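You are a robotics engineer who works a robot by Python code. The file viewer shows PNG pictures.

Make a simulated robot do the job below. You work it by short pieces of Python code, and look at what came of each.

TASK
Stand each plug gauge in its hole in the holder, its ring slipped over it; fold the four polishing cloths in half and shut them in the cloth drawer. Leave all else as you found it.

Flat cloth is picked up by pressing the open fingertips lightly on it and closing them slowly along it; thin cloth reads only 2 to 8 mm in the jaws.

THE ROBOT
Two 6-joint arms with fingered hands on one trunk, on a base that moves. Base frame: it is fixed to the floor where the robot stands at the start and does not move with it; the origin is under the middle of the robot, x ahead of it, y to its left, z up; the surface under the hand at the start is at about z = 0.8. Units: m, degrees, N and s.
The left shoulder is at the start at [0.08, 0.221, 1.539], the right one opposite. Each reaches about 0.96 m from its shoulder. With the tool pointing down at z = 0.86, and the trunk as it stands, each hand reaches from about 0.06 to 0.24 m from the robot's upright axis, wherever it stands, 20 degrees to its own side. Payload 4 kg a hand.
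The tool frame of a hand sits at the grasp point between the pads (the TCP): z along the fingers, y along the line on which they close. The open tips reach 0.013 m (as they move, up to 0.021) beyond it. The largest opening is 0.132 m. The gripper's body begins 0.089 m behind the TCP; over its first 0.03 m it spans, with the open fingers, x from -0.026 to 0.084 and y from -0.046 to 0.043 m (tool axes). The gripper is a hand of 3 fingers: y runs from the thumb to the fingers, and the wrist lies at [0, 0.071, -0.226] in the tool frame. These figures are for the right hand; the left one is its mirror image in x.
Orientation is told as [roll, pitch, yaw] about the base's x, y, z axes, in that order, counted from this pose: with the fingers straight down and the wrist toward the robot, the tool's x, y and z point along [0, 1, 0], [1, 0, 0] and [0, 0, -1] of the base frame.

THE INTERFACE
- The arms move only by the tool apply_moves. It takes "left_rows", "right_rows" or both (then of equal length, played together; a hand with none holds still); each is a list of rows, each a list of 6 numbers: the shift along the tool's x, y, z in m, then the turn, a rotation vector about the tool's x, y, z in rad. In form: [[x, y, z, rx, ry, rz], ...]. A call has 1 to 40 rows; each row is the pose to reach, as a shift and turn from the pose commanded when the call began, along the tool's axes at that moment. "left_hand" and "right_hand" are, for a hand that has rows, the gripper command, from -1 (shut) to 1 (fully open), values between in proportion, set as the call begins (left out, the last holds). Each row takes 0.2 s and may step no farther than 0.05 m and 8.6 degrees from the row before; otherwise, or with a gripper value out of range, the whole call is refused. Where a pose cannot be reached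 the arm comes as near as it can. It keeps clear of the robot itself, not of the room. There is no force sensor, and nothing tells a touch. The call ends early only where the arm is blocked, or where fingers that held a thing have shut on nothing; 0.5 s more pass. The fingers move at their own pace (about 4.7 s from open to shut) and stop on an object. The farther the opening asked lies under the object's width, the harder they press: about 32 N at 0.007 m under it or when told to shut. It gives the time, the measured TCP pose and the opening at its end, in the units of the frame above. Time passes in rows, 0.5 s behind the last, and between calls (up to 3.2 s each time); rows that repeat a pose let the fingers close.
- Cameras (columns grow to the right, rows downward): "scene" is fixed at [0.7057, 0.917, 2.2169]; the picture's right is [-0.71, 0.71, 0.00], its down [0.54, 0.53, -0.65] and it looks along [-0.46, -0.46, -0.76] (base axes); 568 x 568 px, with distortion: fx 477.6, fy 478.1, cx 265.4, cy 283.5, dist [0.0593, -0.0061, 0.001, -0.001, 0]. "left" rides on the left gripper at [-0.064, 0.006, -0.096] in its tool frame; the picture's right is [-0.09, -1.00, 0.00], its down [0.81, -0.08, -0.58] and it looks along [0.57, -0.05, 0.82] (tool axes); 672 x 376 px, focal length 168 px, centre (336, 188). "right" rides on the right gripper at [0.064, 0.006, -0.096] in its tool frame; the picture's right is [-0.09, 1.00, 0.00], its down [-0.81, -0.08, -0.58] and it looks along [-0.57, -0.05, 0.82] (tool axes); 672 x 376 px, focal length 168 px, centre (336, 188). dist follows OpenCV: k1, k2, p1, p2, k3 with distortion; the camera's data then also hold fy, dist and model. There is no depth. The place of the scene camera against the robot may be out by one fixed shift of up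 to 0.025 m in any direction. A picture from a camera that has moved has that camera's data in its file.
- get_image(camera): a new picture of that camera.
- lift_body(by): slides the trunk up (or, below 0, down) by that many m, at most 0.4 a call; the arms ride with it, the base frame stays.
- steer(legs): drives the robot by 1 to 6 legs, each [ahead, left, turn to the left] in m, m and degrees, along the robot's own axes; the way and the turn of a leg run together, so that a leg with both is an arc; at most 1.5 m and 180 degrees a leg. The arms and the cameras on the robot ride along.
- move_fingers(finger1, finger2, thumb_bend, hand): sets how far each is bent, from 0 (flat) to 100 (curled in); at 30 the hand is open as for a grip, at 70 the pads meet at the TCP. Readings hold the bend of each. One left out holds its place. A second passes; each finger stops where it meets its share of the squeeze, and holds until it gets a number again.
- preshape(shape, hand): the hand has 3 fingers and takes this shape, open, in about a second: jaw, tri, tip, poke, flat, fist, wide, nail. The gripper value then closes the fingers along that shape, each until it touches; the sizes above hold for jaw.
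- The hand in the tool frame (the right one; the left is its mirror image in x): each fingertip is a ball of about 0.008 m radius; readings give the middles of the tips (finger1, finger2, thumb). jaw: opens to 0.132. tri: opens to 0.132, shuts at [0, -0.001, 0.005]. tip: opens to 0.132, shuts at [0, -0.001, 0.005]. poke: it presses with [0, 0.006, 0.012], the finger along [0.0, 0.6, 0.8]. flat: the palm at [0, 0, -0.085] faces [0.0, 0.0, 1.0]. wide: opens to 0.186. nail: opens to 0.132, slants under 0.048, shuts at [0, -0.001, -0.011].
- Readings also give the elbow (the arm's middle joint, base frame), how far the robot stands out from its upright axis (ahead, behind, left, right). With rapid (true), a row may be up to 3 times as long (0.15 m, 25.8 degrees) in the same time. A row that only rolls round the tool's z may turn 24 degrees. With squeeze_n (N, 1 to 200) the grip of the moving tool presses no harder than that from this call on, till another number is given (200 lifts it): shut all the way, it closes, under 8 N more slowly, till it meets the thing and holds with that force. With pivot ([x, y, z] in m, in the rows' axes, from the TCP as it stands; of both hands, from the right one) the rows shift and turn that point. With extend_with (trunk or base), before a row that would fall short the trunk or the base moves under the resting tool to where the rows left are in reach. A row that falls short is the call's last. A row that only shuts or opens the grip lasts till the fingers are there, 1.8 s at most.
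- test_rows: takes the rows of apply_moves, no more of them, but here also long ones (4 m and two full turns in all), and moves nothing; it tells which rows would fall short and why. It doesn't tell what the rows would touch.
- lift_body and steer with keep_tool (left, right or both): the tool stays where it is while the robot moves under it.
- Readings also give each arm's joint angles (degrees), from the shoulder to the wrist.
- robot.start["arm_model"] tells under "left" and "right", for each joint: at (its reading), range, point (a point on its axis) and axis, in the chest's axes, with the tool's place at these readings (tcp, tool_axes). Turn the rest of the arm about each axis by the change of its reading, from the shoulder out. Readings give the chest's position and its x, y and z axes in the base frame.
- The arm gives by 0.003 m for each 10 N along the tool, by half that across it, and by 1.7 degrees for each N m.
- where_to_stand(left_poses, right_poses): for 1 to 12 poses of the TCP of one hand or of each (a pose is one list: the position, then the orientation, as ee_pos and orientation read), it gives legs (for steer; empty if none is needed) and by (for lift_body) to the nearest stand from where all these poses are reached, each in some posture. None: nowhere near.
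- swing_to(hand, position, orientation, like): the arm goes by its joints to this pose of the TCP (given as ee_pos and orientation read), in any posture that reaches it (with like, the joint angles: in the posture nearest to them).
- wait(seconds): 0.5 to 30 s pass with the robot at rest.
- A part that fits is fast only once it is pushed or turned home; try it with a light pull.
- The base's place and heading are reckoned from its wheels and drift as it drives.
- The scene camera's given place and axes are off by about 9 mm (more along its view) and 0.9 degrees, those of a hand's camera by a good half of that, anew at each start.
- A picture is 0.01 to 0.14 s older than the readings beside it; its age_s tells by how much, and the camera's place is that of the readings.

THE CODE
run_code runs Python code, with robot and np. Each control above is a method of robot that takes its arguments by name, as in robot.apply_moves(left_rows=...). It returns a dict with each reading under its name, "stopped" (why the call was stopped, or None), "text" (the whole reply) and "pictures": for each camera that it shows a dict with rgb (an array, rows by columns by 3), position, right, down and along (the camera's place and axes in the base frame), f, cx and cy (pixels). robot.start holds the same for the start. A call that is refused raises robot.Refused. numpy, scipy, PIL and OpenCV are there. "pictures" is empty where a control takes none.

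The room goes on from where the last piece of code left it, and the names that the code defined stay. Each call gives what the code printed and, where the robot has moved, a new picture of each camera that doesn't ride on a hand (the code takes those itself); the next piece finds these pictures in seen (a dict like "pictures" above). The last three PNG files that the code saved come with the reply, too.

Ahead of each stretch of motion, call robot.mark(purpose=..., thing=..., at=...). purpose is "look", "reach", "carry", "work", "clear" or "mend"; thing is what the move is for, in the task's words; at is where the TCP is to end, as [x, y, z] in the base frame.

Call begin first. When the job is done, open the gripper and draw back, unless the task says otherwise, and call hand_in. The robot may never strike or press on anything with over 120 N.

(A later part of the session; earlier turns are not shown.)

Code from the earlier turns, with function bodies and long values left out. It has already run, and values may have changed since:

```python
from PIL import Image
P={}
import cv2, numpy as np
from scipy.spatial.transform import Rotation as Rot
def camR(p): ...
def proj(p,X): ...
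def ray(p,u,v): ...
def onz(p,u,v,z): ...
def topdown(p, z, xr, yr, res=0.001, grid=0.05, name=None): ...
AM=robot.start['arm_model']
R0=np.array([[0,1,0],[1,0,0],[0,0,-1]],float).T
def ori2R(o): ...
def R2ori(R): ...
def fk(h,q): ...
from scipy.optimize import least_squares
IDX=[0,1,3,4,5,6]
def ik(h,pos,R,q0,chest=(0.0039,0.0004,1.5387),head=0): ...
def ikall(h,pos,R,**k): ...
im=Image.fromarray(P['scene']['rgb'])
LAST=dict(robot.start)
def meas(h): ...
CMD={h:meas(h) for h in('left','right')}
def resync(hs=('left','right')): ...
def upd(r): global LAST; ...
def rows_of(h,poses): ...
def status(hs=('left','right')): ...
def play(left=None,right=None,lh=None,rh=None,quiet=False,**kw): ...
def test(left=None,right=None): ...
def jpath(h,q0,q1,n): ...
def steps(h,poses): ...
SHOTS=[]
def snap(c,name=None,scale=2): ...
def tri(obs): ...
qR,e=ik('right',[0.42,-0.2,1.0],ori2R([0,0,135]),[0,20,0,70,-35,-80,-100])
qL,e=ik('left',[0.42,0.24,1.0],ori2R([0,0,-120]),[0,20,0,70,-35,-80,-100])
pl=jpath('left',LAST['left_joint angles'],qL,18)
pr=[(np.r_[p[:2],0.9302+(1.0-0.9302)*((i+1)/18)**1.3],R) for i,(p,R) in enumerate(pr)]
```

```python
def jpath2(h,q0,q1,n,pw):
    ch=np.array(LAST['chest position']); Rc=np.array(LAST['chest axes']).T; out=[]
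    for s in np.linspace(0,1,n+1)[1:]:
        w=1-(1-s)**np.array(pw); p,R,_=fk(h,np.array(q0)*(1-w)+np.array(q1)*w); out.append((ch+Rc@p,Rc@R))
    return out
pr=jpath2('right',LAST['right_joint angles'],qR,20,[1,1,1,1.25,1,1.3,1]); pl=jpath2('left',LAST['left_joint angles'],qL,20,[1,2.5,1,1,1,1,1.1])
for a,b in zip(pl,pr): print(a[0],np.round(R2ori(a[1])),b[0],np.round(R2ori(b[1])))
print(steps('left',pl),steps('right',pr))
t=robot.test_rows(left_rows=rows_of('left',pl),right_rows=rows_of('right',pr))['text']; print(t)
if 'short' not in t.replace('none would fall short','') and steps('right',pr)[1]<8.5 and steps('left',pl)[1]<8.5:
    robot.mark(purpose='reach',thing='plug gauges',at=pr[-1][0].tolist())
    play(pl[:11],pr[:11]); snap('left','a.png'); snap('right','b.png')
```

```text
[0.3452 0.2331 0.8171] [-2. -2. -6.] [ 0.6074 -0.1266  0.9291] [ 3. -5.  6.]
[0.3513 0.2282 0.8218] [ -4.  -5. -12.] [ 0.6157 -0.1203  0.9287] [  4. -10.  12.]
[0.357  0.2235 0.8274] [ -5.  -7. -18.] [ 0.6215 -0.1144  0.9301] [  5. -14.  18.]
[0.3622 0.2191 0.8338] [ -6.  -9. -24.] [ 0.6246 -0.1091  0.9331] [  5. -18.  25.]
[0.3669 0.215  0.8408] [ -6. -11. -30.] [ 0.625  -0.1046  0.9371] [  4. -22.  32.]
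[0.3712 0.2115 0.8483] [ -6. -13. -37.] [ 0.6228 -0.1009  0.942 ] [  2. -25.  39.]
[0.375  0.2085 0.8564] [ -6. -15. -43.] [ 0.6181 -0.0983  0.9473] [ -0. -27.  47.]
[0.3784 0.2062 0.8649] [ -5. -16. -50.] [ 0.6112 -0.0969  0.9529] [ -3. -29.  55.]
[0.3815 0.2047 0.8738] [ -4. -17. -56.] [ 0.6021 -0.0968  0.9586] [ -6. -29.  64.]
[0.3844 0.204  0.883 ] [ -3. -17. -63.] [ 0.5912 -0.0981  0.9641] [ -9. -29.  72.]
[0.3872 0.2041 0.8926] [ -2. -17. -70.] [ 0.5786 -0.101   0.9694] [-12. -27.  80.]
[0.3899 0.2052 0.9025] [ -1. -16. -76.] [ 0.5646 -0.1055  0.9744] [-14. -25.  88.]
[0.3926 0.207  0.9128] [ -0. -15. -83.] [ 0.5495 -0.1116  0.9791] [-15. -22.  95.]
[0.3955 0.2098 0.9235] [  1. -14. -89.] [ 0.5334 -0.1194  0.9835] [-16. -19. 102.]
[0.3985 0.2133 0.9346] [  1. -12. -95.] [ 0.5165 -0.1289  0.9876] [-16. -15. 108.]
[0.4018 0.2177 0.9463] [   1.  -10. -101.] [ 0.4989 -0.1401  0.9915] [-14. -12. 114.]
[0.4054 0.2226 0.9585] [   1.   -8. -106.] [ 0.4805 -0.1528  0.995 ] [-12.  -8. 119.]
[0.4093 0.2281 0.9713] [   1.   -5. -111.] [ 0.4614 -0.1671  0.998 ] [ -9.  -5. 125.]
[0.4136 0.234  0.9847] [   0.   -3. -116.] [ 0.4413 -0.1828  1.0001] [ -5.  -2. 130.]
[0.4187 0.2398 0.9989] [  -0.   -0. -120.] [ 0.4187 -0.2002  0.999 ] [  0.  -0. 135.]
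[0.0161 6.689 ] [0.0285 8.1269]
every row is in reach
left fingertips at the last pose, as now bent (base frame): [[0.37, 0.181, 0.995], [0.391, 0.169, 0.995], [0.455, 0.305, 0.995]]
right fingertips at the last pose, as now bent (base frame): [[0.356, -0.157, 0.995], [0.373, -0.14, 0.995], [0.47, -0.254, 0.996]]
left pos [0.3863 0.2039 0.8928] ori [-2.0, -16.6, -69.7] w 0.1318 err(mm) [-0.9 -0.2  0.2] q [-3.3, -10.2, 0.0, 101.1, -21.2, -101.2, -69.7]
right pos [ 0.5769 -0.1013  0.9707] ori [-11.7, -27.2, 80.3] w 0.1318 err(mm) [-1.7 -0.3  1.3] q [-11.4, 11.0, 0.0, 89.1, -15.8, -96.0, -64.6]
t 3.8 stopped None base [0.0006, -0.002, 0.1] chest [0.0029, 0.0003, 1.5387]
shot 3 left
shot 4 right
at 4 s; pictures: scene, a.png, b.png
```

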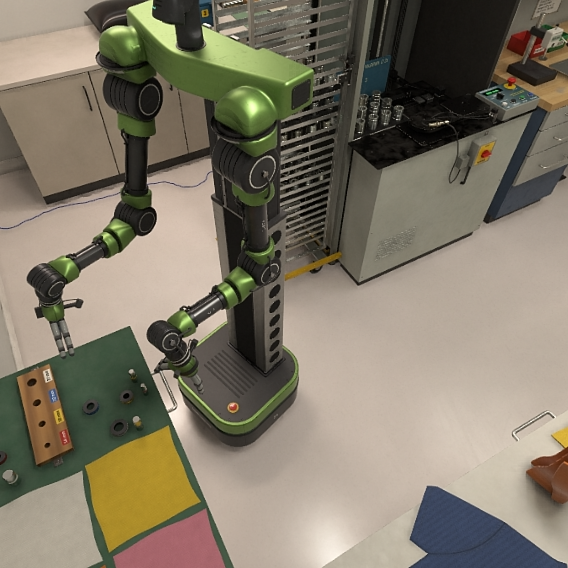

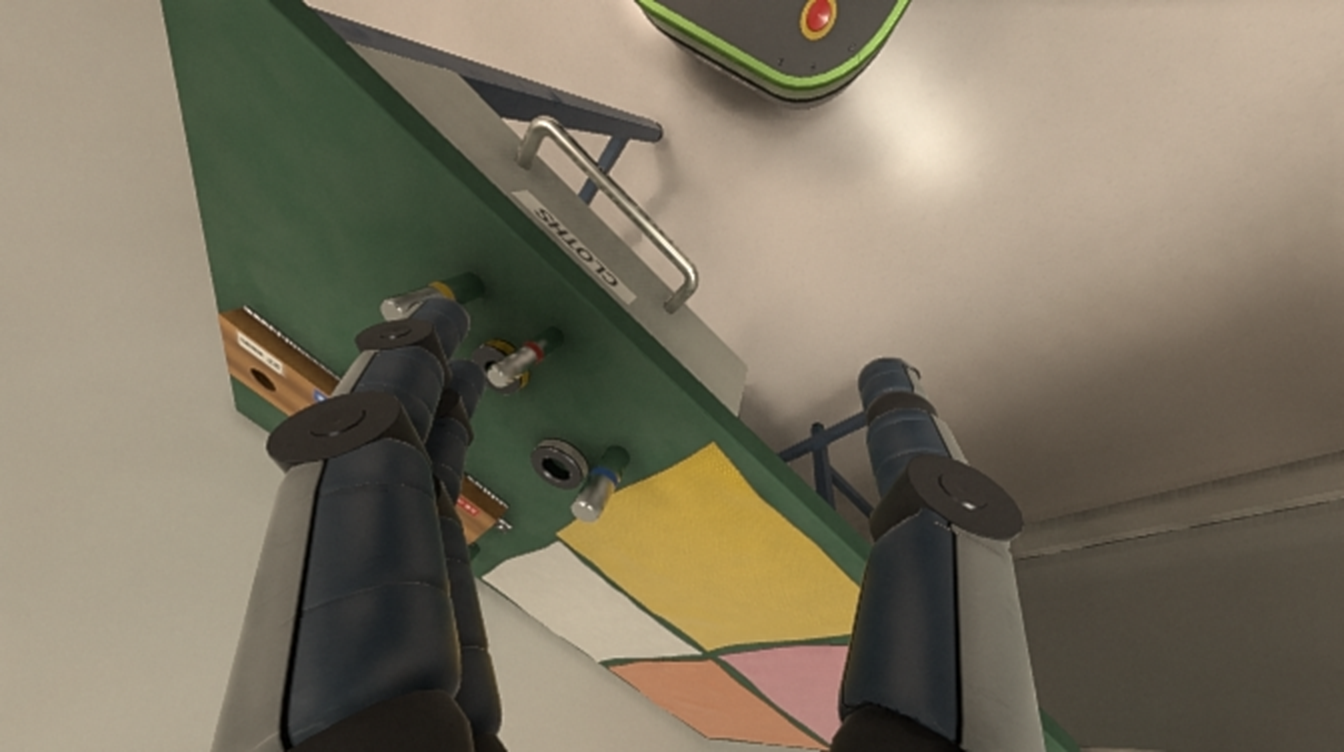

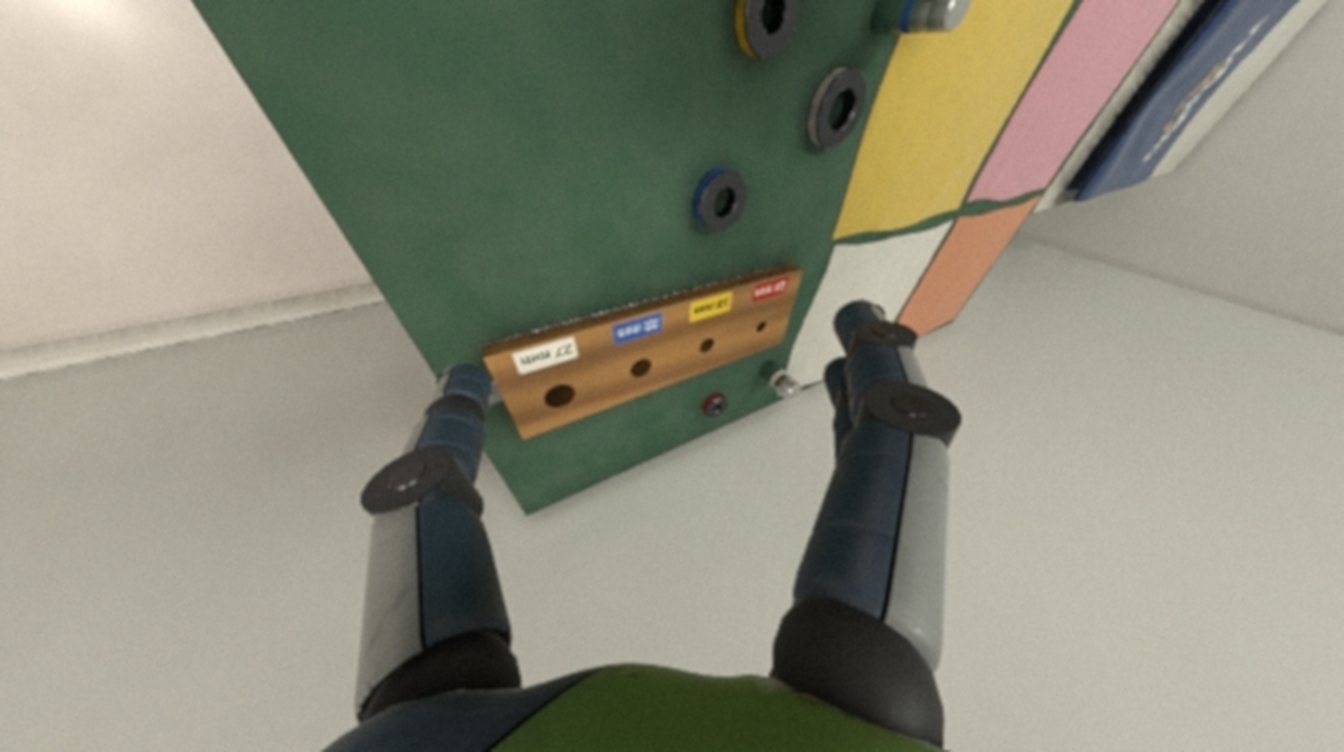

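```python
play(pl[11:],pr[11:]); snap('left','a.png'); snap('right','b.png')
```

```text
left pos [0.4175 0.2393 0.9994] ori [-0.3, -0.3, -119.8] w 0.1318 err(mm) [-1.2 -0.5  0.5] q [-8.0, -10.8, 0.0, 117.6, -36.5, -89.9, -117.4]
right pos [ 0.4167 -0.2009  1.0004] ori [0.1, -0.2, 135.1] w 0.1318 err(mm) [-2.  -0.7  1.4] q [-13.7, -12.4, 0.0, 119.2, -33.3, -84.4, -124.9]
t 6.1 stopped None base [0.0006, -0.002, 0.1] chest [0.0017, -0.0, 1.5387]
shot 5 left
shot 6 right
at 6 s; pictures: scene, a.png, b.png
```

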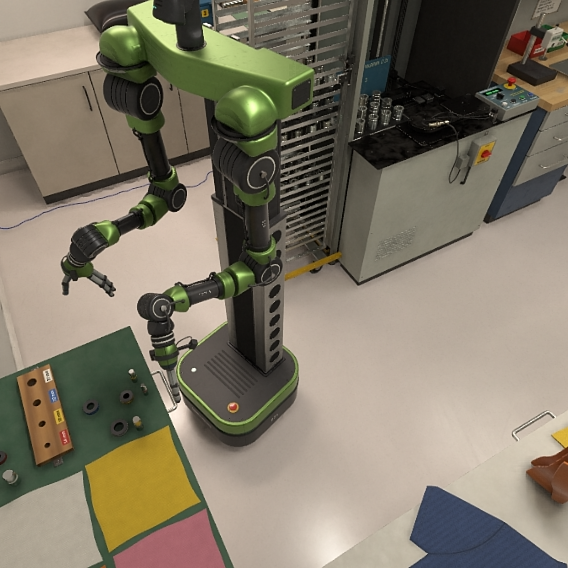

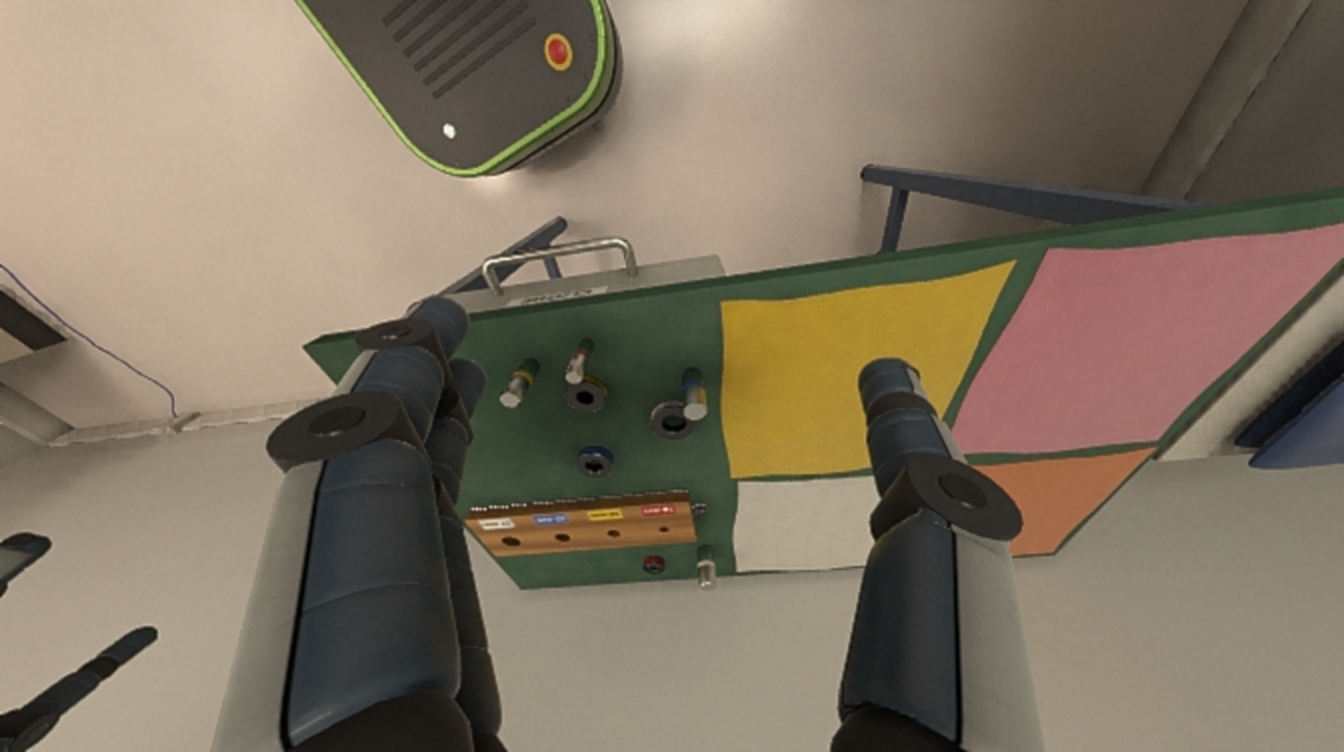

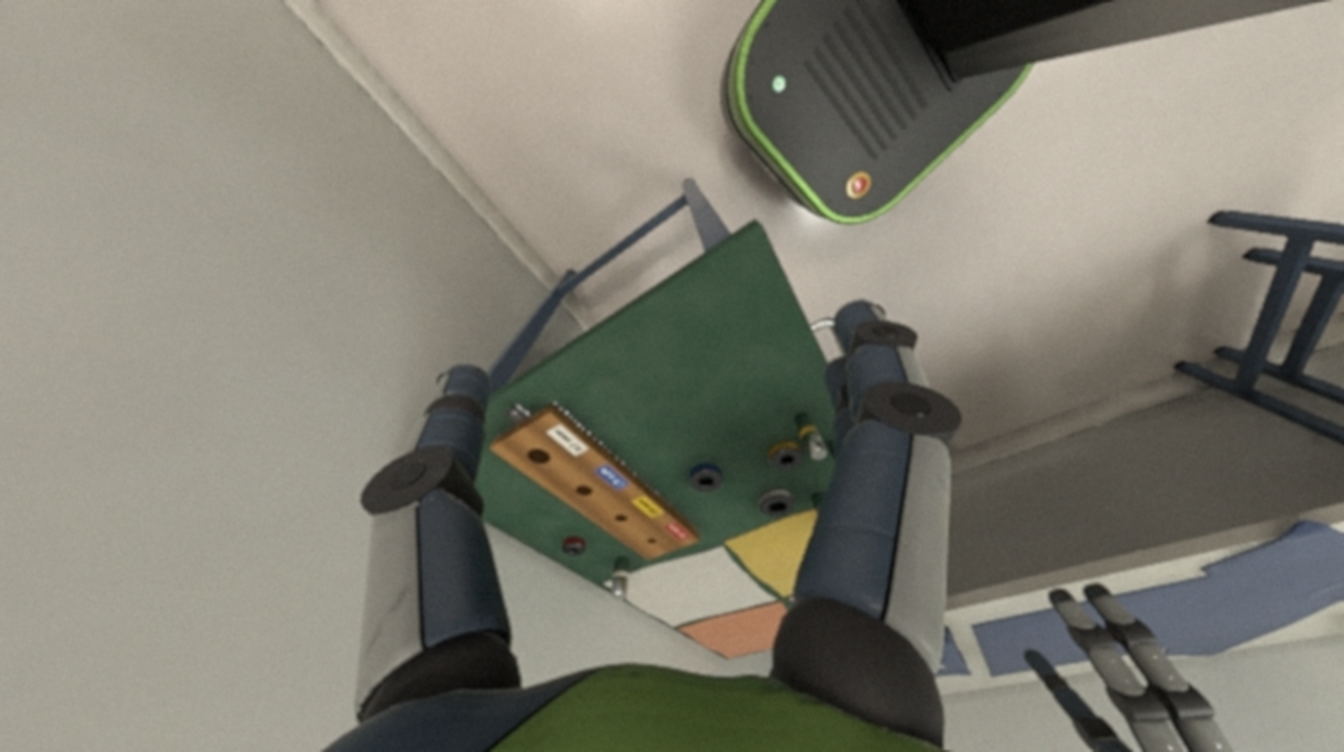

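```python
def zoom(p,x0,y0,x1,y1,s=6,name=None,pts=None,tick=10,curves=None):
    im=Image.fromarray(p['rgb']).crop((x0,y0,x1,y1)).resize(((x1-x0)*s,(y1-y0)*s),Image.BICUBIC); im=np.ascontiguousarray(np.array(im))
    for x in range((x0//tick+1)*tick,x1,tick):
        cv2.line(im,((x-x0)*s,0),((x-x0)*s,6),(0,255,255),1)
        if x%(2*tick)==0: cv2.putText(im,str(x),((x-x0)*s-12,18),0,0.4,(0,255,255),1)
    for y in range((y0//tick+1)*tick,y1,tick):
        cv2.line(im,(0,(y-y0)*s),(6,(y-y0)*s),(0,255,255),1)
        if y%(2*tick)==0: cv2.putText(im,str(y),(8,(y-y0)*s+4),0,0.4,(0,255,255),1)
    if pts is not None:
        for u,v in pts:
            if abs(u)<5e3 and abs(v)<5e3: cv2.drawMarker(im,(int(round((u-x0)*s)),int(round((v-y0)*s))),(255,0,255),cv2.MARKER_CROSS,9,1)
    if curves is not None:
        for c in curves:
            for u,v in c:
                if abs(u)<5e3 and abs(v)<5e3: cv2.circle(im,(int(round((u-x0)*s)),int(round((v-y0)*s))),1,(255,0,255),-1)
    if name: Image.fromarray(im).save(name)
    return im
zoom(SHOTS[5],220,110,420,305,6,'a.png'); zoom(SHOTS[4],230,0,480,265,5,'b.png'); zoom(SHOTS[6],230,100,430,335,5,'c.png')
```

```text
at 6 s; pictures: a.png, b.png, c.png
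```

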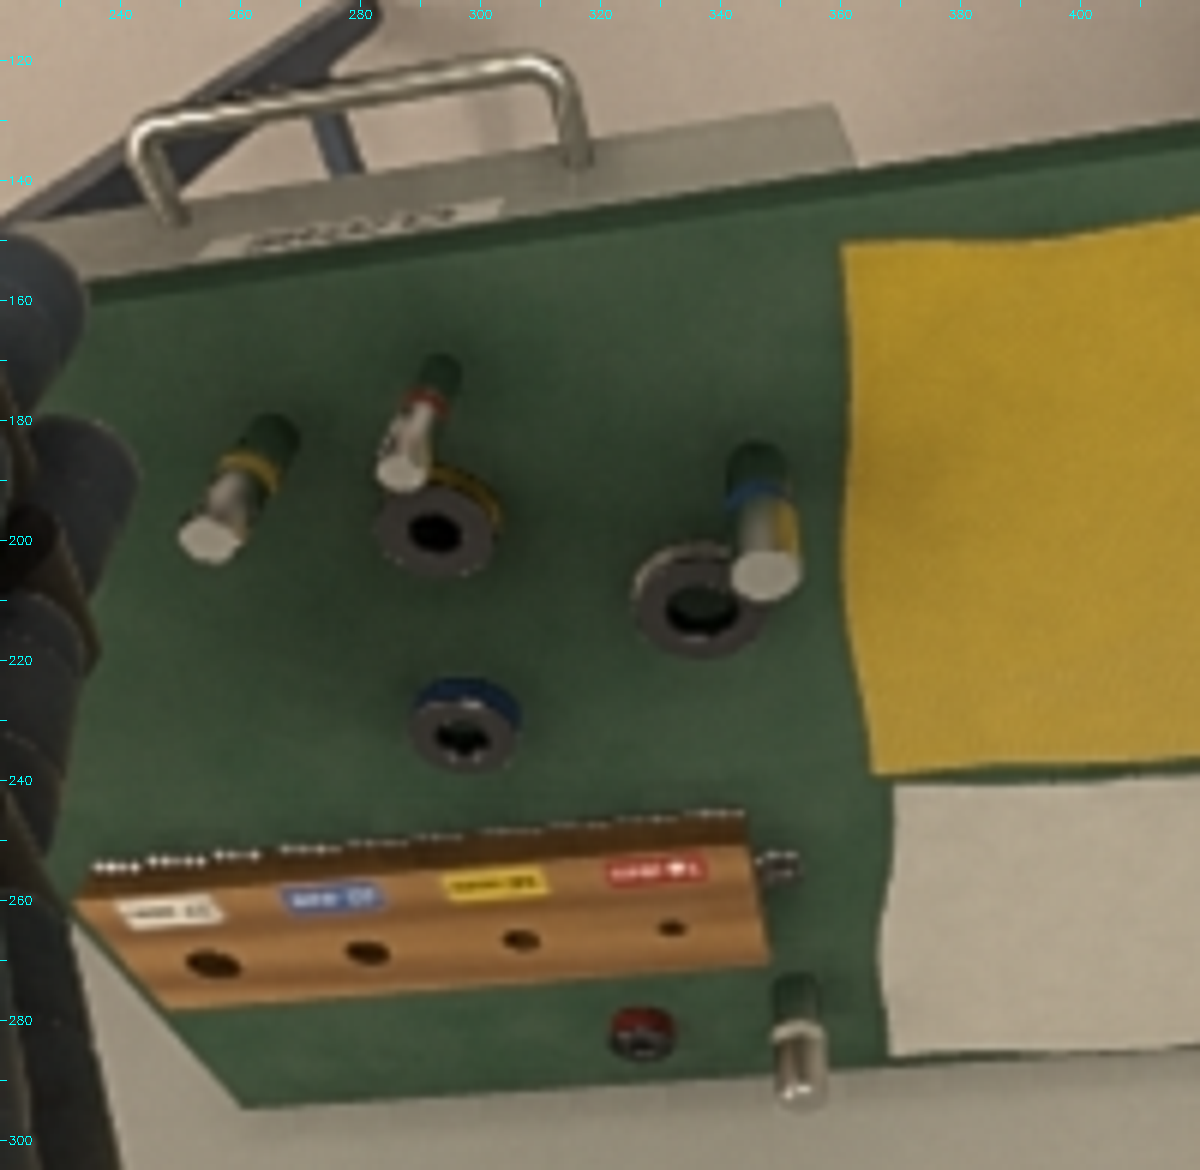

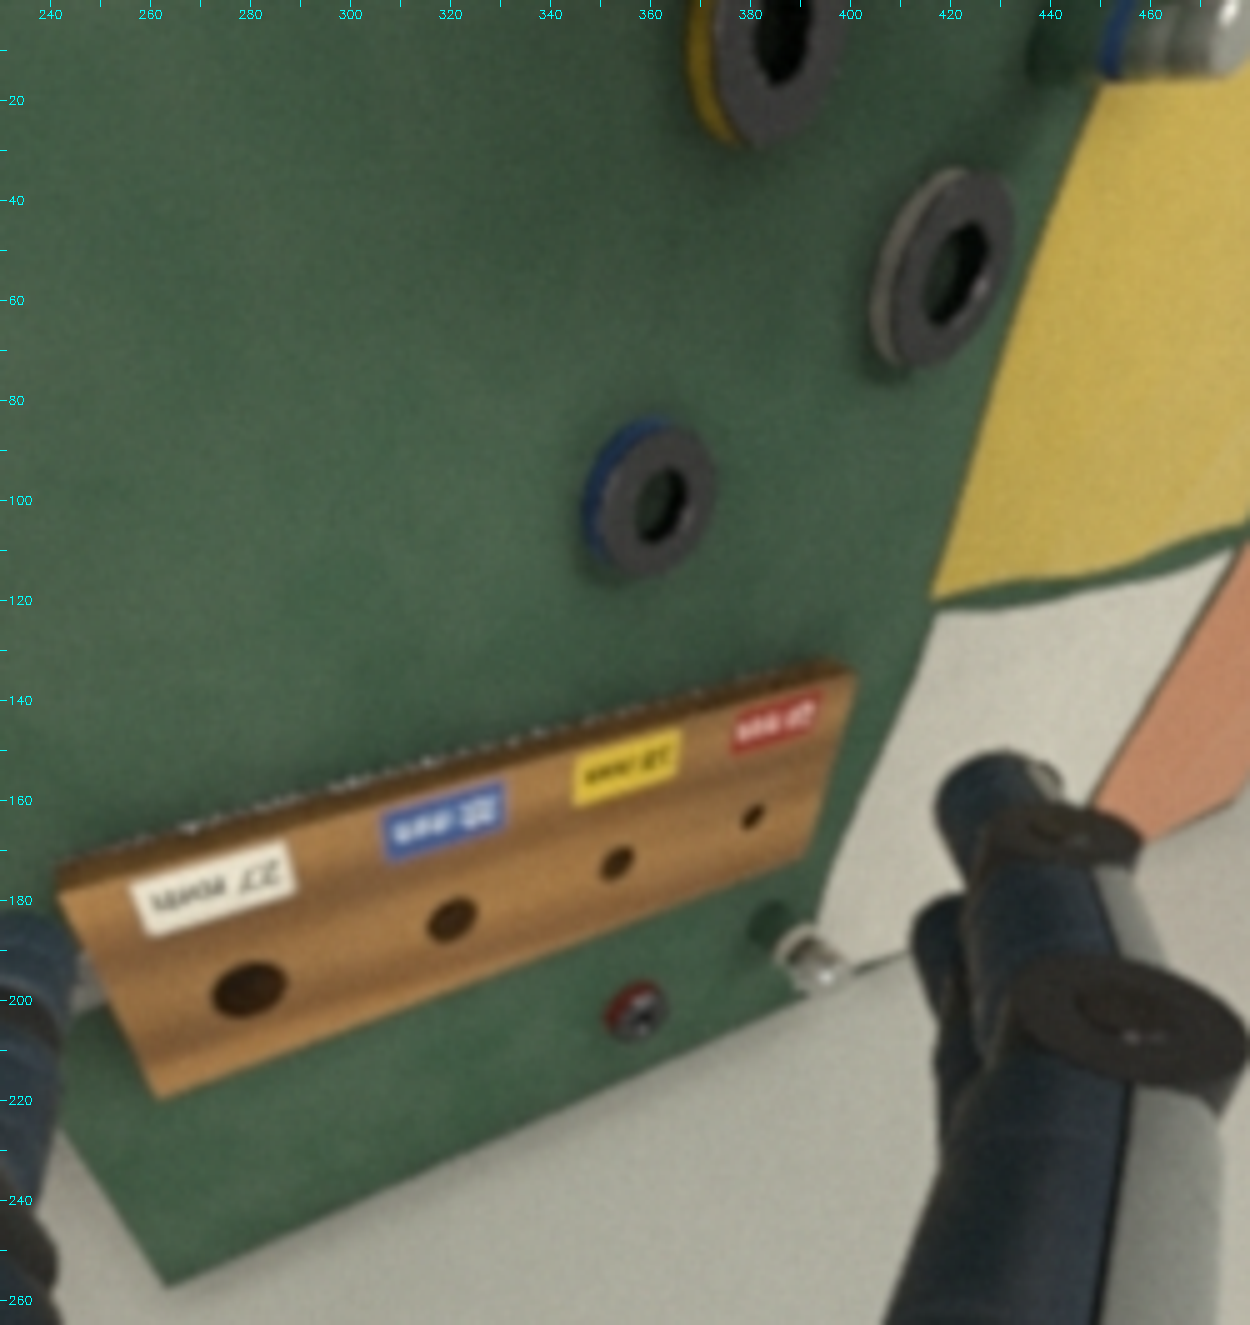

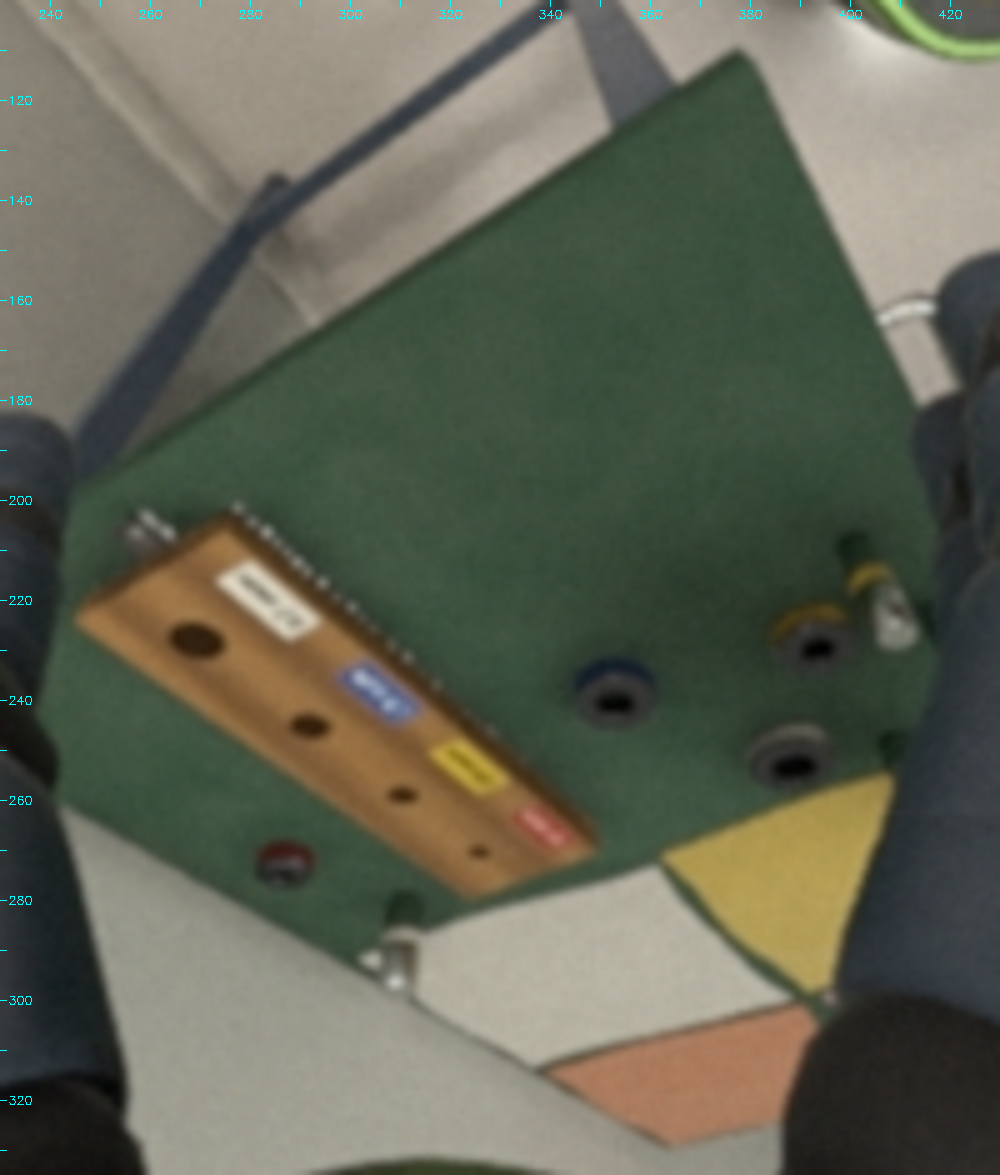

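```python
OBS=[]
def add(sid,x0,y0,s,sig=0.6,**pts):
    for k,(X,Y) in pts.items(): OBS.append((sid,k,x0+X/s,y0+Y/s,sig))
add(5,220,110,6,h27=(213,965),h22=(367,953),h18=(520,940),h14=(671,928),rB=(463,737),rY=(436,533),rW=(700,612),Y1=(842,242),Y2=(872,775),W1=(893,785),TFR=(241,1107),HNR=(73,901),HFR=(166,1010),HFL=(770,963),HNL=(750,845),gY=(210,542),gR=(402,473),gB=(766,577),rR=(642,1043),gW=(801,1098))
add(5,0,0,2,1.0,TNR=(303,347),Y4=(1017,260),P1=(1047,249))
add(4,230,0,5,h27=(249,989),h22=(452,920),h18=(617,863),h14=(752,817),rB=(660,505),rW=(955,273),rY=(780,35),Y2=(931,598),W1=(937,613),TFR=(166,1287),HNR=(57,892),HFR=(160,1100),HFL=(806,855),HNL=(858,677),rR=(641,1016))
add(6,230,100,5,h27=(196,640),h22=(309,725),h18=(402,795),h14=(479,852),rB=(615,703),rY=(817,649),rW=(794,766),Y2=(662,857),HFR=(74,620),HFL=(475,899),HNL=(600,851),HNR=(222,525),rR=(285,871))
add(2,0,0,2,1.0,h27=(818,309),h22=(883,171),TNR=(337,316),TFR=(976,417),HNR=(713,349))
add(3,0,0,2,1.0,h27=(263,380),Y1=(714,441),Y2=(557,535),gY=(393,308),gR=(497,375),gB=(585,510),rW=(558,465),TFR=(236,409))
add(1,0,0,2,1.0,Y1=(278,368))
add(0,0,300,4,h27=(127,328),h22=(148,410),h18=(168,494),h14=(189,581),rB=(361,425),rY=(505,383),rW=(476,508),Y1=(676,502),Y2=(340,663),Y4=(803,806),W1=(329,683),P1=(825,833),TNR=(518,103),HFR=(68,309),HNR=(194,257),HFL=(146,657),HNL=(293,591),gY=(525,288),gR=(571,341),gB=(546,478),gW=(35,700))
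CAL={c:np.zeros(7) for c in('left','right','scene')}
def cal(p,C=None,B=None):
    c=(C or CAL)[p['cam']]; R=camR(p); U,_,Vt=np.linalg.svd(R); R=U@Vt
    q=dict(p); pos=p['position']+c[:3]@R; R2=Rot.from_rotvec(c[3:6]).as_matrix().T@R
    if B is not None:
        Rb=Rot.from_euler('z',B[2]).as_matrix(); pos=Rb@pos+[B[0],B[1],0]; R2=R2@Rb.T
    q['position']=pos; q['right'],q['down'],q['along']=R2; q['f']=p['f']*(1+c[6])
    if 'fy' in p: q['fy']=p['fy']*(1+c[6])
    return q
def BA(obs,verbose=True):
    names=sorted({o[1] for o in obs}); X0=[]
    for n in names: X0.append(tri([(cal(SHOTS[o[0]]),o[2],o[3]) for o in obs if o[1]==n])[0])
    cams=['left','right','scene']; sids=sorted({o[0] for o in obs})
    by={s:[o for o in obs if o[0]==s] for s in sids}
    def f(x,show=False):
        C={c:x[7*i:7*i+7] for i,c in enumerate(cams)}; X=x[21:].reshape(-1,3); r=[]
        for s in sids:
            uv=proj(cal(SHOTS[s],C),X[[names.index(o[1]) for o in by[s]]]); e=uv-np.array([o[2:4] for o in by[s]])
            if show: print(s,{o[1]:np.round(ee,1).tolist() for o,ee in zip(by[s],e)})
            r.append((e/np.array([o[4] for o in by[s]])[:,None]).ravel())
        for c in cams: r.append(C[c]/(np.array([.003]*3+[.005]*3+[.003]) if c!='scene' else np.array([.015]*3+[.01]*3+[.003])))
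        return np.concatenate(r)
    s=least_squares(f,np.r_[np.concatenate([CAL[c] for c in cams]),np.ravel(X0)],loss='soft_l1',x_scale=0.003)
    if verbose: f(s.x,True)
    cov=np.linalg.inv(s.jac.T@s.jac); sd=np.sqrt(np.diag(cov))
    for i,c in enumerate(cams): CAL[c]=s.x[7*i:7*i+7]; print(c,CAL[c],sd[7*i:7*i+7])
    return dict(zip(names,s.x[21:].reshape(-1,3)))
PT=BA(OBS)
for k,v in PT.items(): print(k,v)
```

```text
0 {'h27': [0.0, 0.1], 'h22': [-0.0, 0.1], 'h18': [0.2, 0.1], 'h14': [0.2, -0.0], 'rB': [0.3, 0.0], 'rY': [-0.1, 0.6], 'rW': [-0.0, 0.0], 'Y1': [-0.1, -0.6], 'Y2': [-0.1, 0.1], 'Y4': [0.1, -0.0], 'W1': [0.1, -0.1], 'P1': [-0.1, 0.0], 'TNR': [0.1, 0.1], 'HFR': [-0.4, -0.3], 'HNR': [0.5, -0.3], 'HFL': [0.5, 0.3], 'HNL': [-0.7, 0.3], 'gY': [-0.3, -0.3], 'gR': [0.1, 0.1], 'gB': [-0.2, 0.0], 'gW': [-0.2, -0.4]}
1 {'Y1': [0.1, -0.3]}
2 {'h27': [0.1, 0.0], 'h22': [0.1, 0.3], 'TNR': [0.1, -0.1], 'TFR': [-0.4, -0.1], 'HNR': [0.3, -0.7]}
3 {'h27': [0.1, -1.1], 'Y1': [0.5, 0.2], 'Y2': [-0.6, -1.2], 'gY': [0.7, 0.6], 'gR': [0.4, 0.1], 'gB': [-0.0, 0.3], 'rW': [-0.6, 0.5], 'TFR': [0.3, -0.5]}
4 {'h27': [0.2, 0.1], 'h22': [0.0, -0.1], 'h18': [-0.1, 0.1], 'h14': [0.0, -0.0], 'rB': [0.0, 0.3], 'rW': [-0.1, 0.1], 'rY': [0.0, -0.2], 'Y2': [0.4, -0.1], 'W1': [0.0, 0.2], 'TFR': [0.1, 0.2], 'HNR': [-0.1, 0.3], 'HFR': [-0.0, -0.6], 'HFL': [0.0, -0.2], 'HNL': [0.2, -0.9], 'rR': [0.1, 0.1]}
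5 {'h27': [-0.1, 0.1], 'h22': [-0.0, 0.0], 'h18': [-0.0, 0.2], 'h14': [0.1, 0.1], 'rB': [-0.1, -0.0], 'rY': [-0.1, 0.2], 'rW': [0.1, -0.4], 'Y1': [0.2, 0.2], 'Y2': [0.0, -0.0], 'W1': [0.0, -0.1], 'TFR': [0.1, 0.4], 'HNR': [0.0, -0.3], 'HFR': [0.0, 0.1], 'HFL': [-0.2, 0.2], 'HNL': [-0.6, -0.1], 'gY': [-0.4, -0.1], 'gR': [-0.3, 0.2], 'gB': [-0.0, -0.2], 'rR': [-0.0, -0.1], 'gW': [0.4, -0.3], 'TNR': [-0.3, 0.2], 'Y4': [-0.0, 0.2], 'P1': [0.0, -0.2]}
6 {'h27': [0.1, -0.1], 'h22': [0.2, 0.0], 'h18': [0.0, -0.1], 'h14': [-0.2, -0.1], 'rB': [0.1, -0.1], 'rY': [-0.3, 0.0], 'rW': [0.2, 0.1], 'Y2': [-0.1, -0.1], 'HFR': [-0.1, 0.1], 'HFL': [-0.7, 0.1], 'HNL': [-0.3, 0.3], 'HNR': [-0.1, 0.2], 'rR': [-0.0, -0.0]}
left [-0.0028 -0.0012  0.0031  0.0006 -0.0077  0.0137 -0.0003] [0.0019 0.0015 0.0017 0.0029 0.004  0.0034 0.0029]
right [ 0.007  -0.0014 -0.009   0.0025 -0.0001  0.012  -0.0012] [0.0014 0.0016 0.0014 0.003  0.0031 0.0029 0.0031]
scene [-0.0174  0.0079  0.0027 -0.0053  0.001   0.0047  0.0003] [0.0092 0.0106 0.0082 0.0063 0.0059 0.0049 0.0029]
HFL [0.8168 0.0864 0.8227]
HFR [ 0.7255 -0.2201  0.8219]
HNL [0.7236 0.1154 0.8214]
HNR [ 0.6302 -0.1926  0.8192]
P1 [0.5576 0.514  0.8031]
TFR [ 0.8767 -0.3078  0.797 ]
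TNR [ 0.3522 -0.1465  0.8001]
W1 [0.7384 0.1823 0.8008]
Y1 [0.484  0.2532 0.8058]
Y2 [0.7263 0.1764 0.8023]
Y4 [0.5568 0.4911 0.8049]
gB [0.55   0.1964 0.8609]
gR [0.4708 0.1182 0.8617]
gW [0.8799 0.0766 0.8573]
gY [0.4679 0.0501 0.8593]
h14 [0.7695 0.0556 0.8215]
h18 [ 0.7474 -0.0161  0.8218]
h22 [ 0.7248 -0.0908  0.8217]
h27 [ 0.7015 -0.1684  0.8217]
rB [0.617  0.033  0.8129]
rR [ 0.8822 -0.0189  0.8109]
rW [0.5941 0.1536 0.8132]
rY [0.5211 0.0838 0.8133]
at 6 s; pictures: none, as the robot has not moved
```

```python
TH=-17.0; TO=np.array([0.352,-0.1465,0.0]); RT=Rot.from_euler('z',TH,degrees=True).as_matrix()
def T2B(p): return TO+RT@np.array(p,float)
def B2T(p): return RT.T@(np.array(p,float)-TO)
for k,v in PT.items(): print(k,B2T(v))
c5,c6,c3,c1=[cal(SHOTS[i]) for i in(5,6,3,1)]
print('foot R',B2T(tri([(c6,344.5,91),(c5,281,111),(c3,329,66)])[0]),'foot L',B2T(tri([(c6,607.5,108.5),(c5,433,86),(c1,280,172)])[0]))
print('handle L corner',B2T(tri([(c5,311.5,121),(c3,346,136),(c1,257,72)])[0]),'R corner',B2T(tri([(c5,243.5,131.5),(c3,271,62)])[0]))
print('handle L root',B2T(tri([(c5,316,137),(c3,336,153),(c1,215,56)])[0]),'R root',B2T(tri([(c5,249.5,146),(c3,261.5,82)])[0]))
print('drawer low left corner',tri([(c5,358.5,127.3),(c3,373.5,184),(c1,231,148)]),B2T(tri([(c5,358.5,127.3),(c3,373.5,184)])[0]))
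print('column front',onz(c6,478,39,0.25),onz(c1,467,65,0.25))
print('robot',B2T([0,0,0]))
print('far-left', B2T(onz(c5,527,277,0.8)), B2T(onz(c5,577,229,0.8)))
for bu,bv,cz in ((-0.27,0.42,1.38),(-0.27,0.40,1.36)):
  for nm,dz,yaw in [('gR',0,135),('gR',0.06,135),('gY',0.06,135),('h27',0.06,145),('h14',0.06,150),('rR',0,120),('rR',0.1,120),('gW',0,120),('gW',0.07,120)]:
    t=B2T(PT[nm])+[-bu,-bv,dz]
    q,e=ik('right',t,ori2R([0,0,yaw]),[0,20,0,70,-35,-80,-100],chest=(0.004,0,cz)); print(cz,nm,np.round(q),round(e,3),'elbow',fk('right',q)[2][3]+[0,0,cz])
```

```text
HFL [0.3764 0.3586 0.8227]
HFR [0.3787 0.0388 0.8219]
HNL [0.2788 0.3591 0.8214]
HNR [0.2796 0.0373 0.8192]
P1 [0.0035 0.6918 0.8031]
TFR [ 0.5489 -0.0008  0.797 ]
TNR [0.0001 0.0001 0.8001]
W1 [0.2733 0.4274 0.8008]
Y1 [0.0094 0.4208 0.8058]
Y2 [0.2635 0.4182 0.8023]
Y4 [0.0094 0.6696 0.8049]
gB [0.0891 0.3858 0.8609]
gR [0.0362 0.2879 0.8617]
gW [0.4396 0.3677 0.8573]
gY [0.0534 0.2219 0.8593]
h14 [0.3401 0.3153 0.8215]
h18 [0.34   0.2403 0.8218]
h22 [0.3402 0.1623 0.8217]
h27 [0.3406 0.0812 0.8217]
rB [0.2009 0.2491 0.8129]
rR [0.4698 0.277  0.8109]
rW [0.1438 0.3578 0.8132]
rY [0.0944 0.2697 0.8133]
foot R [ 0.0356  0.0219 -0.0346] foot L [-0.1384  0.2553  0.9857]
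handle L corner [-0.0385  0.3306  0.7359] R corner [-0.0409  0.1909  0.7468]
handle L root [-0.0056  0.3342  0.7348] R root [-0.0096  0.1889  0.745 ]
drawer low left corner (array([0.473 , 0.2637, 0.7061]), [[-0.5, 0.0], [1.0, 0.8], [-0.3, -1.2]]) [-0.0005  0.429   0.6966]
column front [-0.0748  0.1229  0.25  ] [-0.0637  0.1298  0.25  ]
robot [-0.3795  0.0372  0.    ]
far-left [0.5404 0.9458 0.8   ] [0.3027 0.9542 0.8   ]
1.38 gR [ -38.  -23.    0.  131.  -40.  -99. -106.] 0.0 elbow [-0.0121 -0.2919  1.0206]
1.38 gR [ -38.  -20.    0.  139.  -42. -108. -114.] 0.0 elbow [ 0.0035 -0.2795  1.015 ]
1.38 gY [ -21.  -24.    0.  141.  -36.  -97. -125.] 0.0 elbow [-0.0306 -0.262   1.021 ]
1.38 h27 [   9.   16.    0.   93.  -17.  -73. -155.] 0.0 elbow [ 0.2175 -0.2441  1.0316]
1.38 h14 [ -18.   19.    0.   89.  -29.  -80. -134.] 0.0 elbow [ 0.2246 -0.1733  1.0371]
1.38 rR [-13.  56.   0.  12. -44. -62. -88.] 0.019 elbow [ 0.3999 -0.1492  1.2011]
1.38 rR [ -13.   46.    0.   49.  -38.  -83. -106.] 0.0 elbow [ 0.3649 -0.1568  1.1467]
1.38 gW [-21.  47.   0.  38. -40. -80. -93.] 0.0 elbow [ 0.3562 -0.1128  1.1525]
1.38 gW [ -21.   45.    0.   53.  -39.  -90. -102.] 0.0 elbow [ 0.3497 -0.1154  1.1436]
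1.36 gR [ -42.  -20.    0.  132.  -42. -105. -106.] 0.0 elbow [ 0.0068 -0.2849  0.9952]
1.36 gR [ -42.  -16.    0.  140.  -44. -113. -115.] 0.0 elbow [ 0.0259 -0.2676  0.9895]
1.36 gY [ -26.  -21.    0.  142.  -39. -103. -125.] 0.0 elbow [-0.0096 -0.263   0.9956]
1.36 h27 [   7.   17.    0.   95.  -18.  -77. -153.] 0.0 elbow [ 0.2204 -0.2385  1.0125]
1.36 h14 [ -20.   20.    0.   90.  -30.  -83. -134.] 0.0 elbow [ 0.2321 -0.1642  1.0219]
1.36 rR [-14.  57.   0.  12. -43. -65. -88.] 0.001 elbow [ 0.4025 -0.1379  1.191 ]
1.36 rR [ -14.   47.    0.   50.  -38.  -85. -107.] 0.0 elbow [ 0.3672 -0.1469  1.1326]
1.36 gW [-23.  48.   0.  39. -40. -83. -93.] 0.0 elbow [ 0.3576 -0.1028  1.1393]
1.36 gW [ -23.   47.    0.   52.  -40.  -93. -102.] 0.0 elbow [ 0.3538 -0.1044  1.1337]
at 6 s; pictures: none, as the robot has not moved
```

```python
for h in('left','right'):
    for cz in(1.36,1.38,1.40): print(h,cz,ik(h,*meas(h),LAST[h+'_joint angles'],chest=(0.002,0,cz)))
def leg_to(u,v,head):
    bx,by,bh=LAST['robot x, y, heading']; d=T2B([u,v,0])[:2]-[bx,by]
    a=np.radians(bh); d=np.array([[np.cos(a),np.sin(a)],[-np.sin(a),np.cos(a)]])@d
    th=np.radians(head-bh)
    if abs(th)>1e-4: d=np.linalg.solve(np.array([[np.sin(th),-(1-np.cos(th))],[1-np.cos(th),np.sin(th)]])/th,d)
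    return [float(d[0]),float(d[1]),float(head-bh)]
L=leg_to(-0.26,0.43,TH); print(L)
robot.mark(purpose='reach',thing='plug gauges',at=T2B([0.157,0.23,1.0]).tolist())
r=robot.steer(legs=[L]); upd(r); resync(); status(); print(B2T(LAST['robot x, y, heading'][:2]+[0]))
snap('left','a.png'); snap('right','b.png');
```

```text
left 1.36 (array([  -7.8913,    2.5737,    0.    ,  136.8525,  -41.1019, -115.    , -138.37  ]), np.float64(0.014729436745851594))
left 1.38 (array([  -7.8599,    0.7174,    0.    ,  135.0624,  -40.1131, -112.9224, -135.8357]), np.float64(9.701151429869435e-11))
left 1.4 (array([  -7.8622,   -1.4745,    0.    ,  133.3418,  -39.1353, -109.9097, -133.1543]), np.float64(1.1963718933510176e-12))
right 1.36 (array([ -13.6092,    1.8188,    0.    ,  138.4995,  -36.2172, -112.3674, -144.1499]), np.float64(1.409438632165672e-13))
right 1.38 (array([ -13.6105,   -0.6872,    0.    ,  136.9345,  -35.3175, -109.064 , -141.6057]), np.float64(1.980374502861416e-09))
right 1.4 (array([ -13.6117,   -2.9458,    0.    ,  135.1876,  -34.5974, -105.781 , -139.2   ]), np.float64(1.1970293574537458e-11))
[0.17629131860886463, 0.3739679656074263, -17.1]
left pos [0.7043 0.4596 0.9997] ori [-0.2, -0.2, -136.5] w 0.1318 err(mm) [0. 0. 0.] q [-8.0, -10.9, 0.0, 117.7, -36.5, -89.9, -117.3]
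right pos [0.5769 0.0383 1.0005] ori [0.1, -0.2, 118.3] w 0.1318 err(mm) [0. 0. 0.] q [-13.7, -12.4, 0.0, 119.2, -33.4, -84.5, -124.8]
t 9.5 stopped None base [0.2349, 0.3504, -16.3] chest [0.2373, 0.35, 1.5387]
[-0.2573  0.441   0.    ]
shot 7 left
shot 8 right
at 10 s; pictures: scene, a.png, b.png
```

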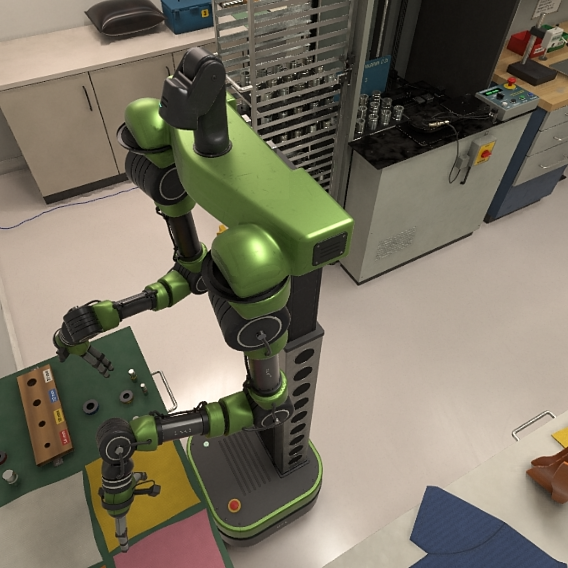

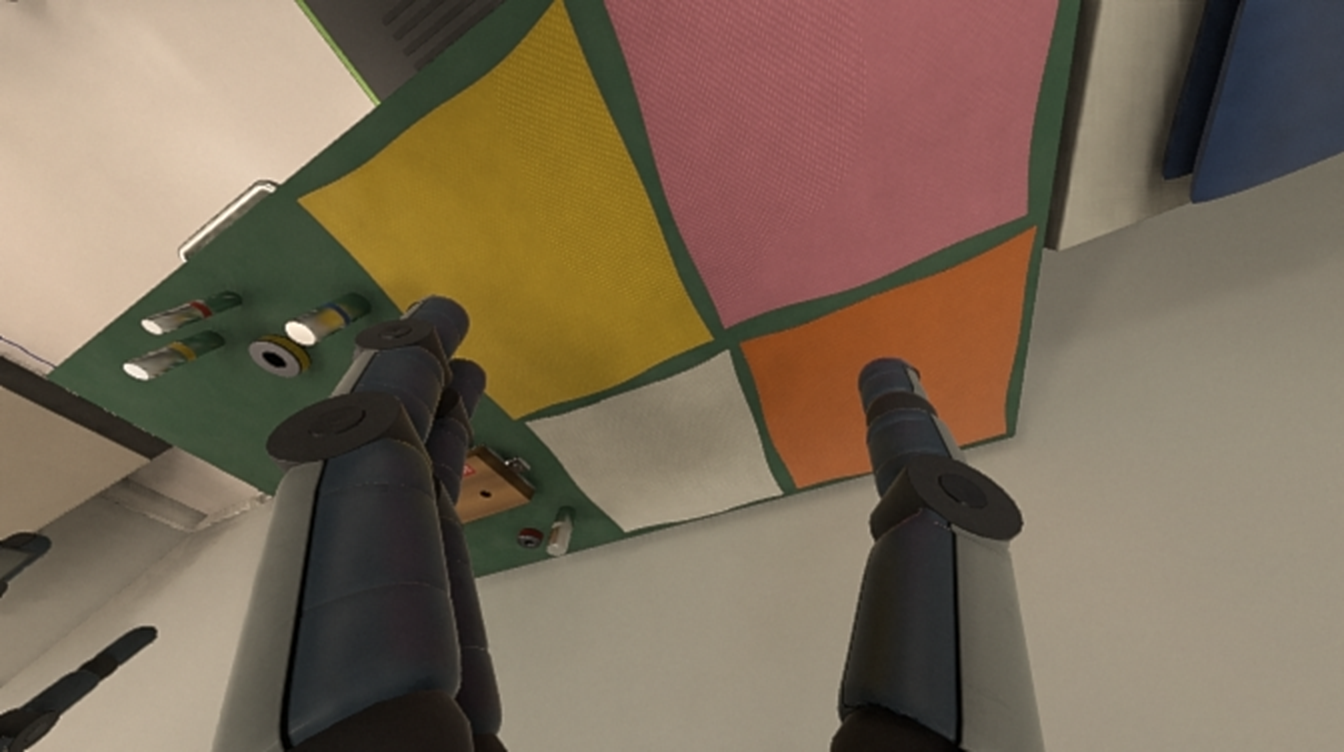

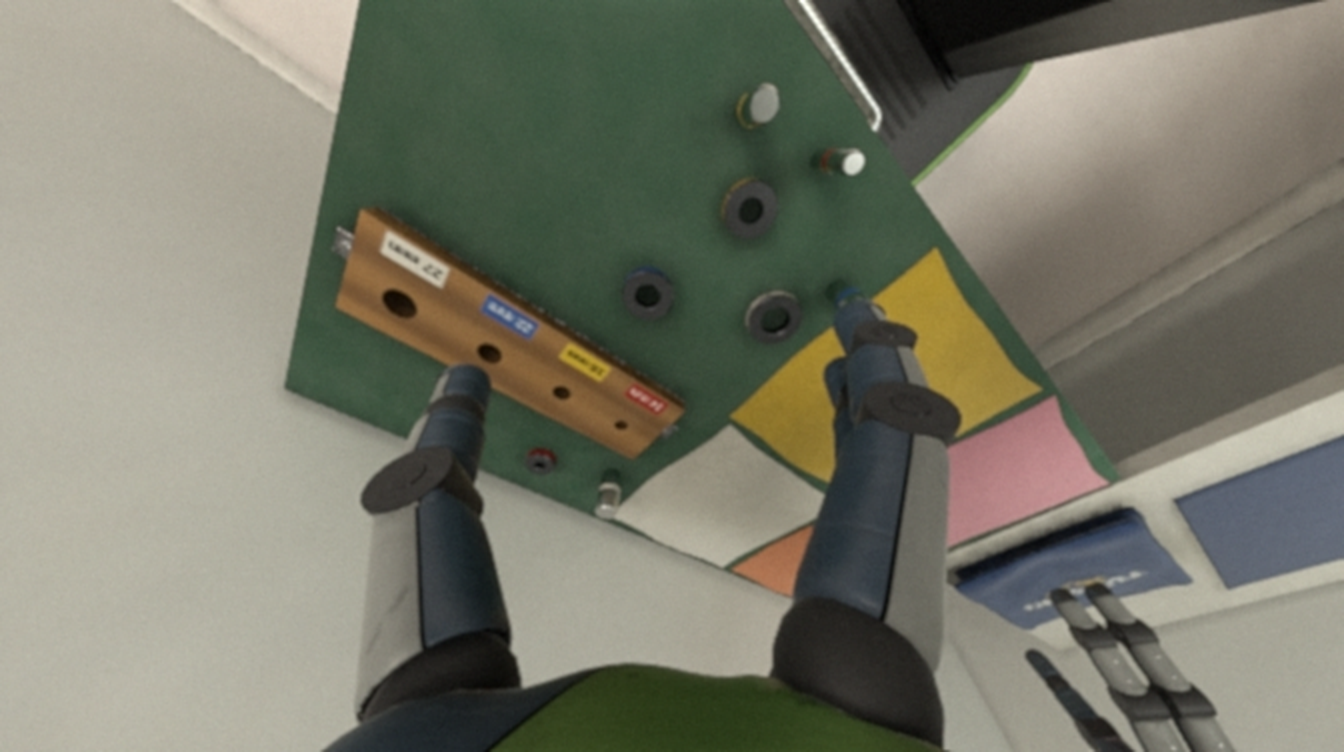

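```python
r=robot.lift_body(by=-0.165,keep_tool='both'); upd(r); status(); resync()
snap('left'); snap('right')
zoom(SHOTS[10],160,30,480,290,4,'a.png'); zoom(SHOTS[9],50,70,420,300,4,'b.png')
```

```text
left pos [0.7048 0.4598 1.0001] ori [-0.2, -0.2, -136.5] w 0.1318 err(mm) [0.5 0.2 0.4] q [-8.1, 1.2, 0.0, 136.4, -40.7, -114.1, -136.8]
right pos [0.5774 0.0389 1.0008] ori [0.1, -0.2, 118.3] w 0.1318 err(mm) [0.5 0.6 0.3] q [-13.8, -0.2, 0.0, 138.1, -35.8, -110.4, -142.4]
t 12.5 stopped None base [0.2349, 0.3503, -16.3] chest [0.2384, 0.3504, 1.3739]
shot 9 left
shot 10 right
at 12 s; pictures: scene, a.png, b.png
```

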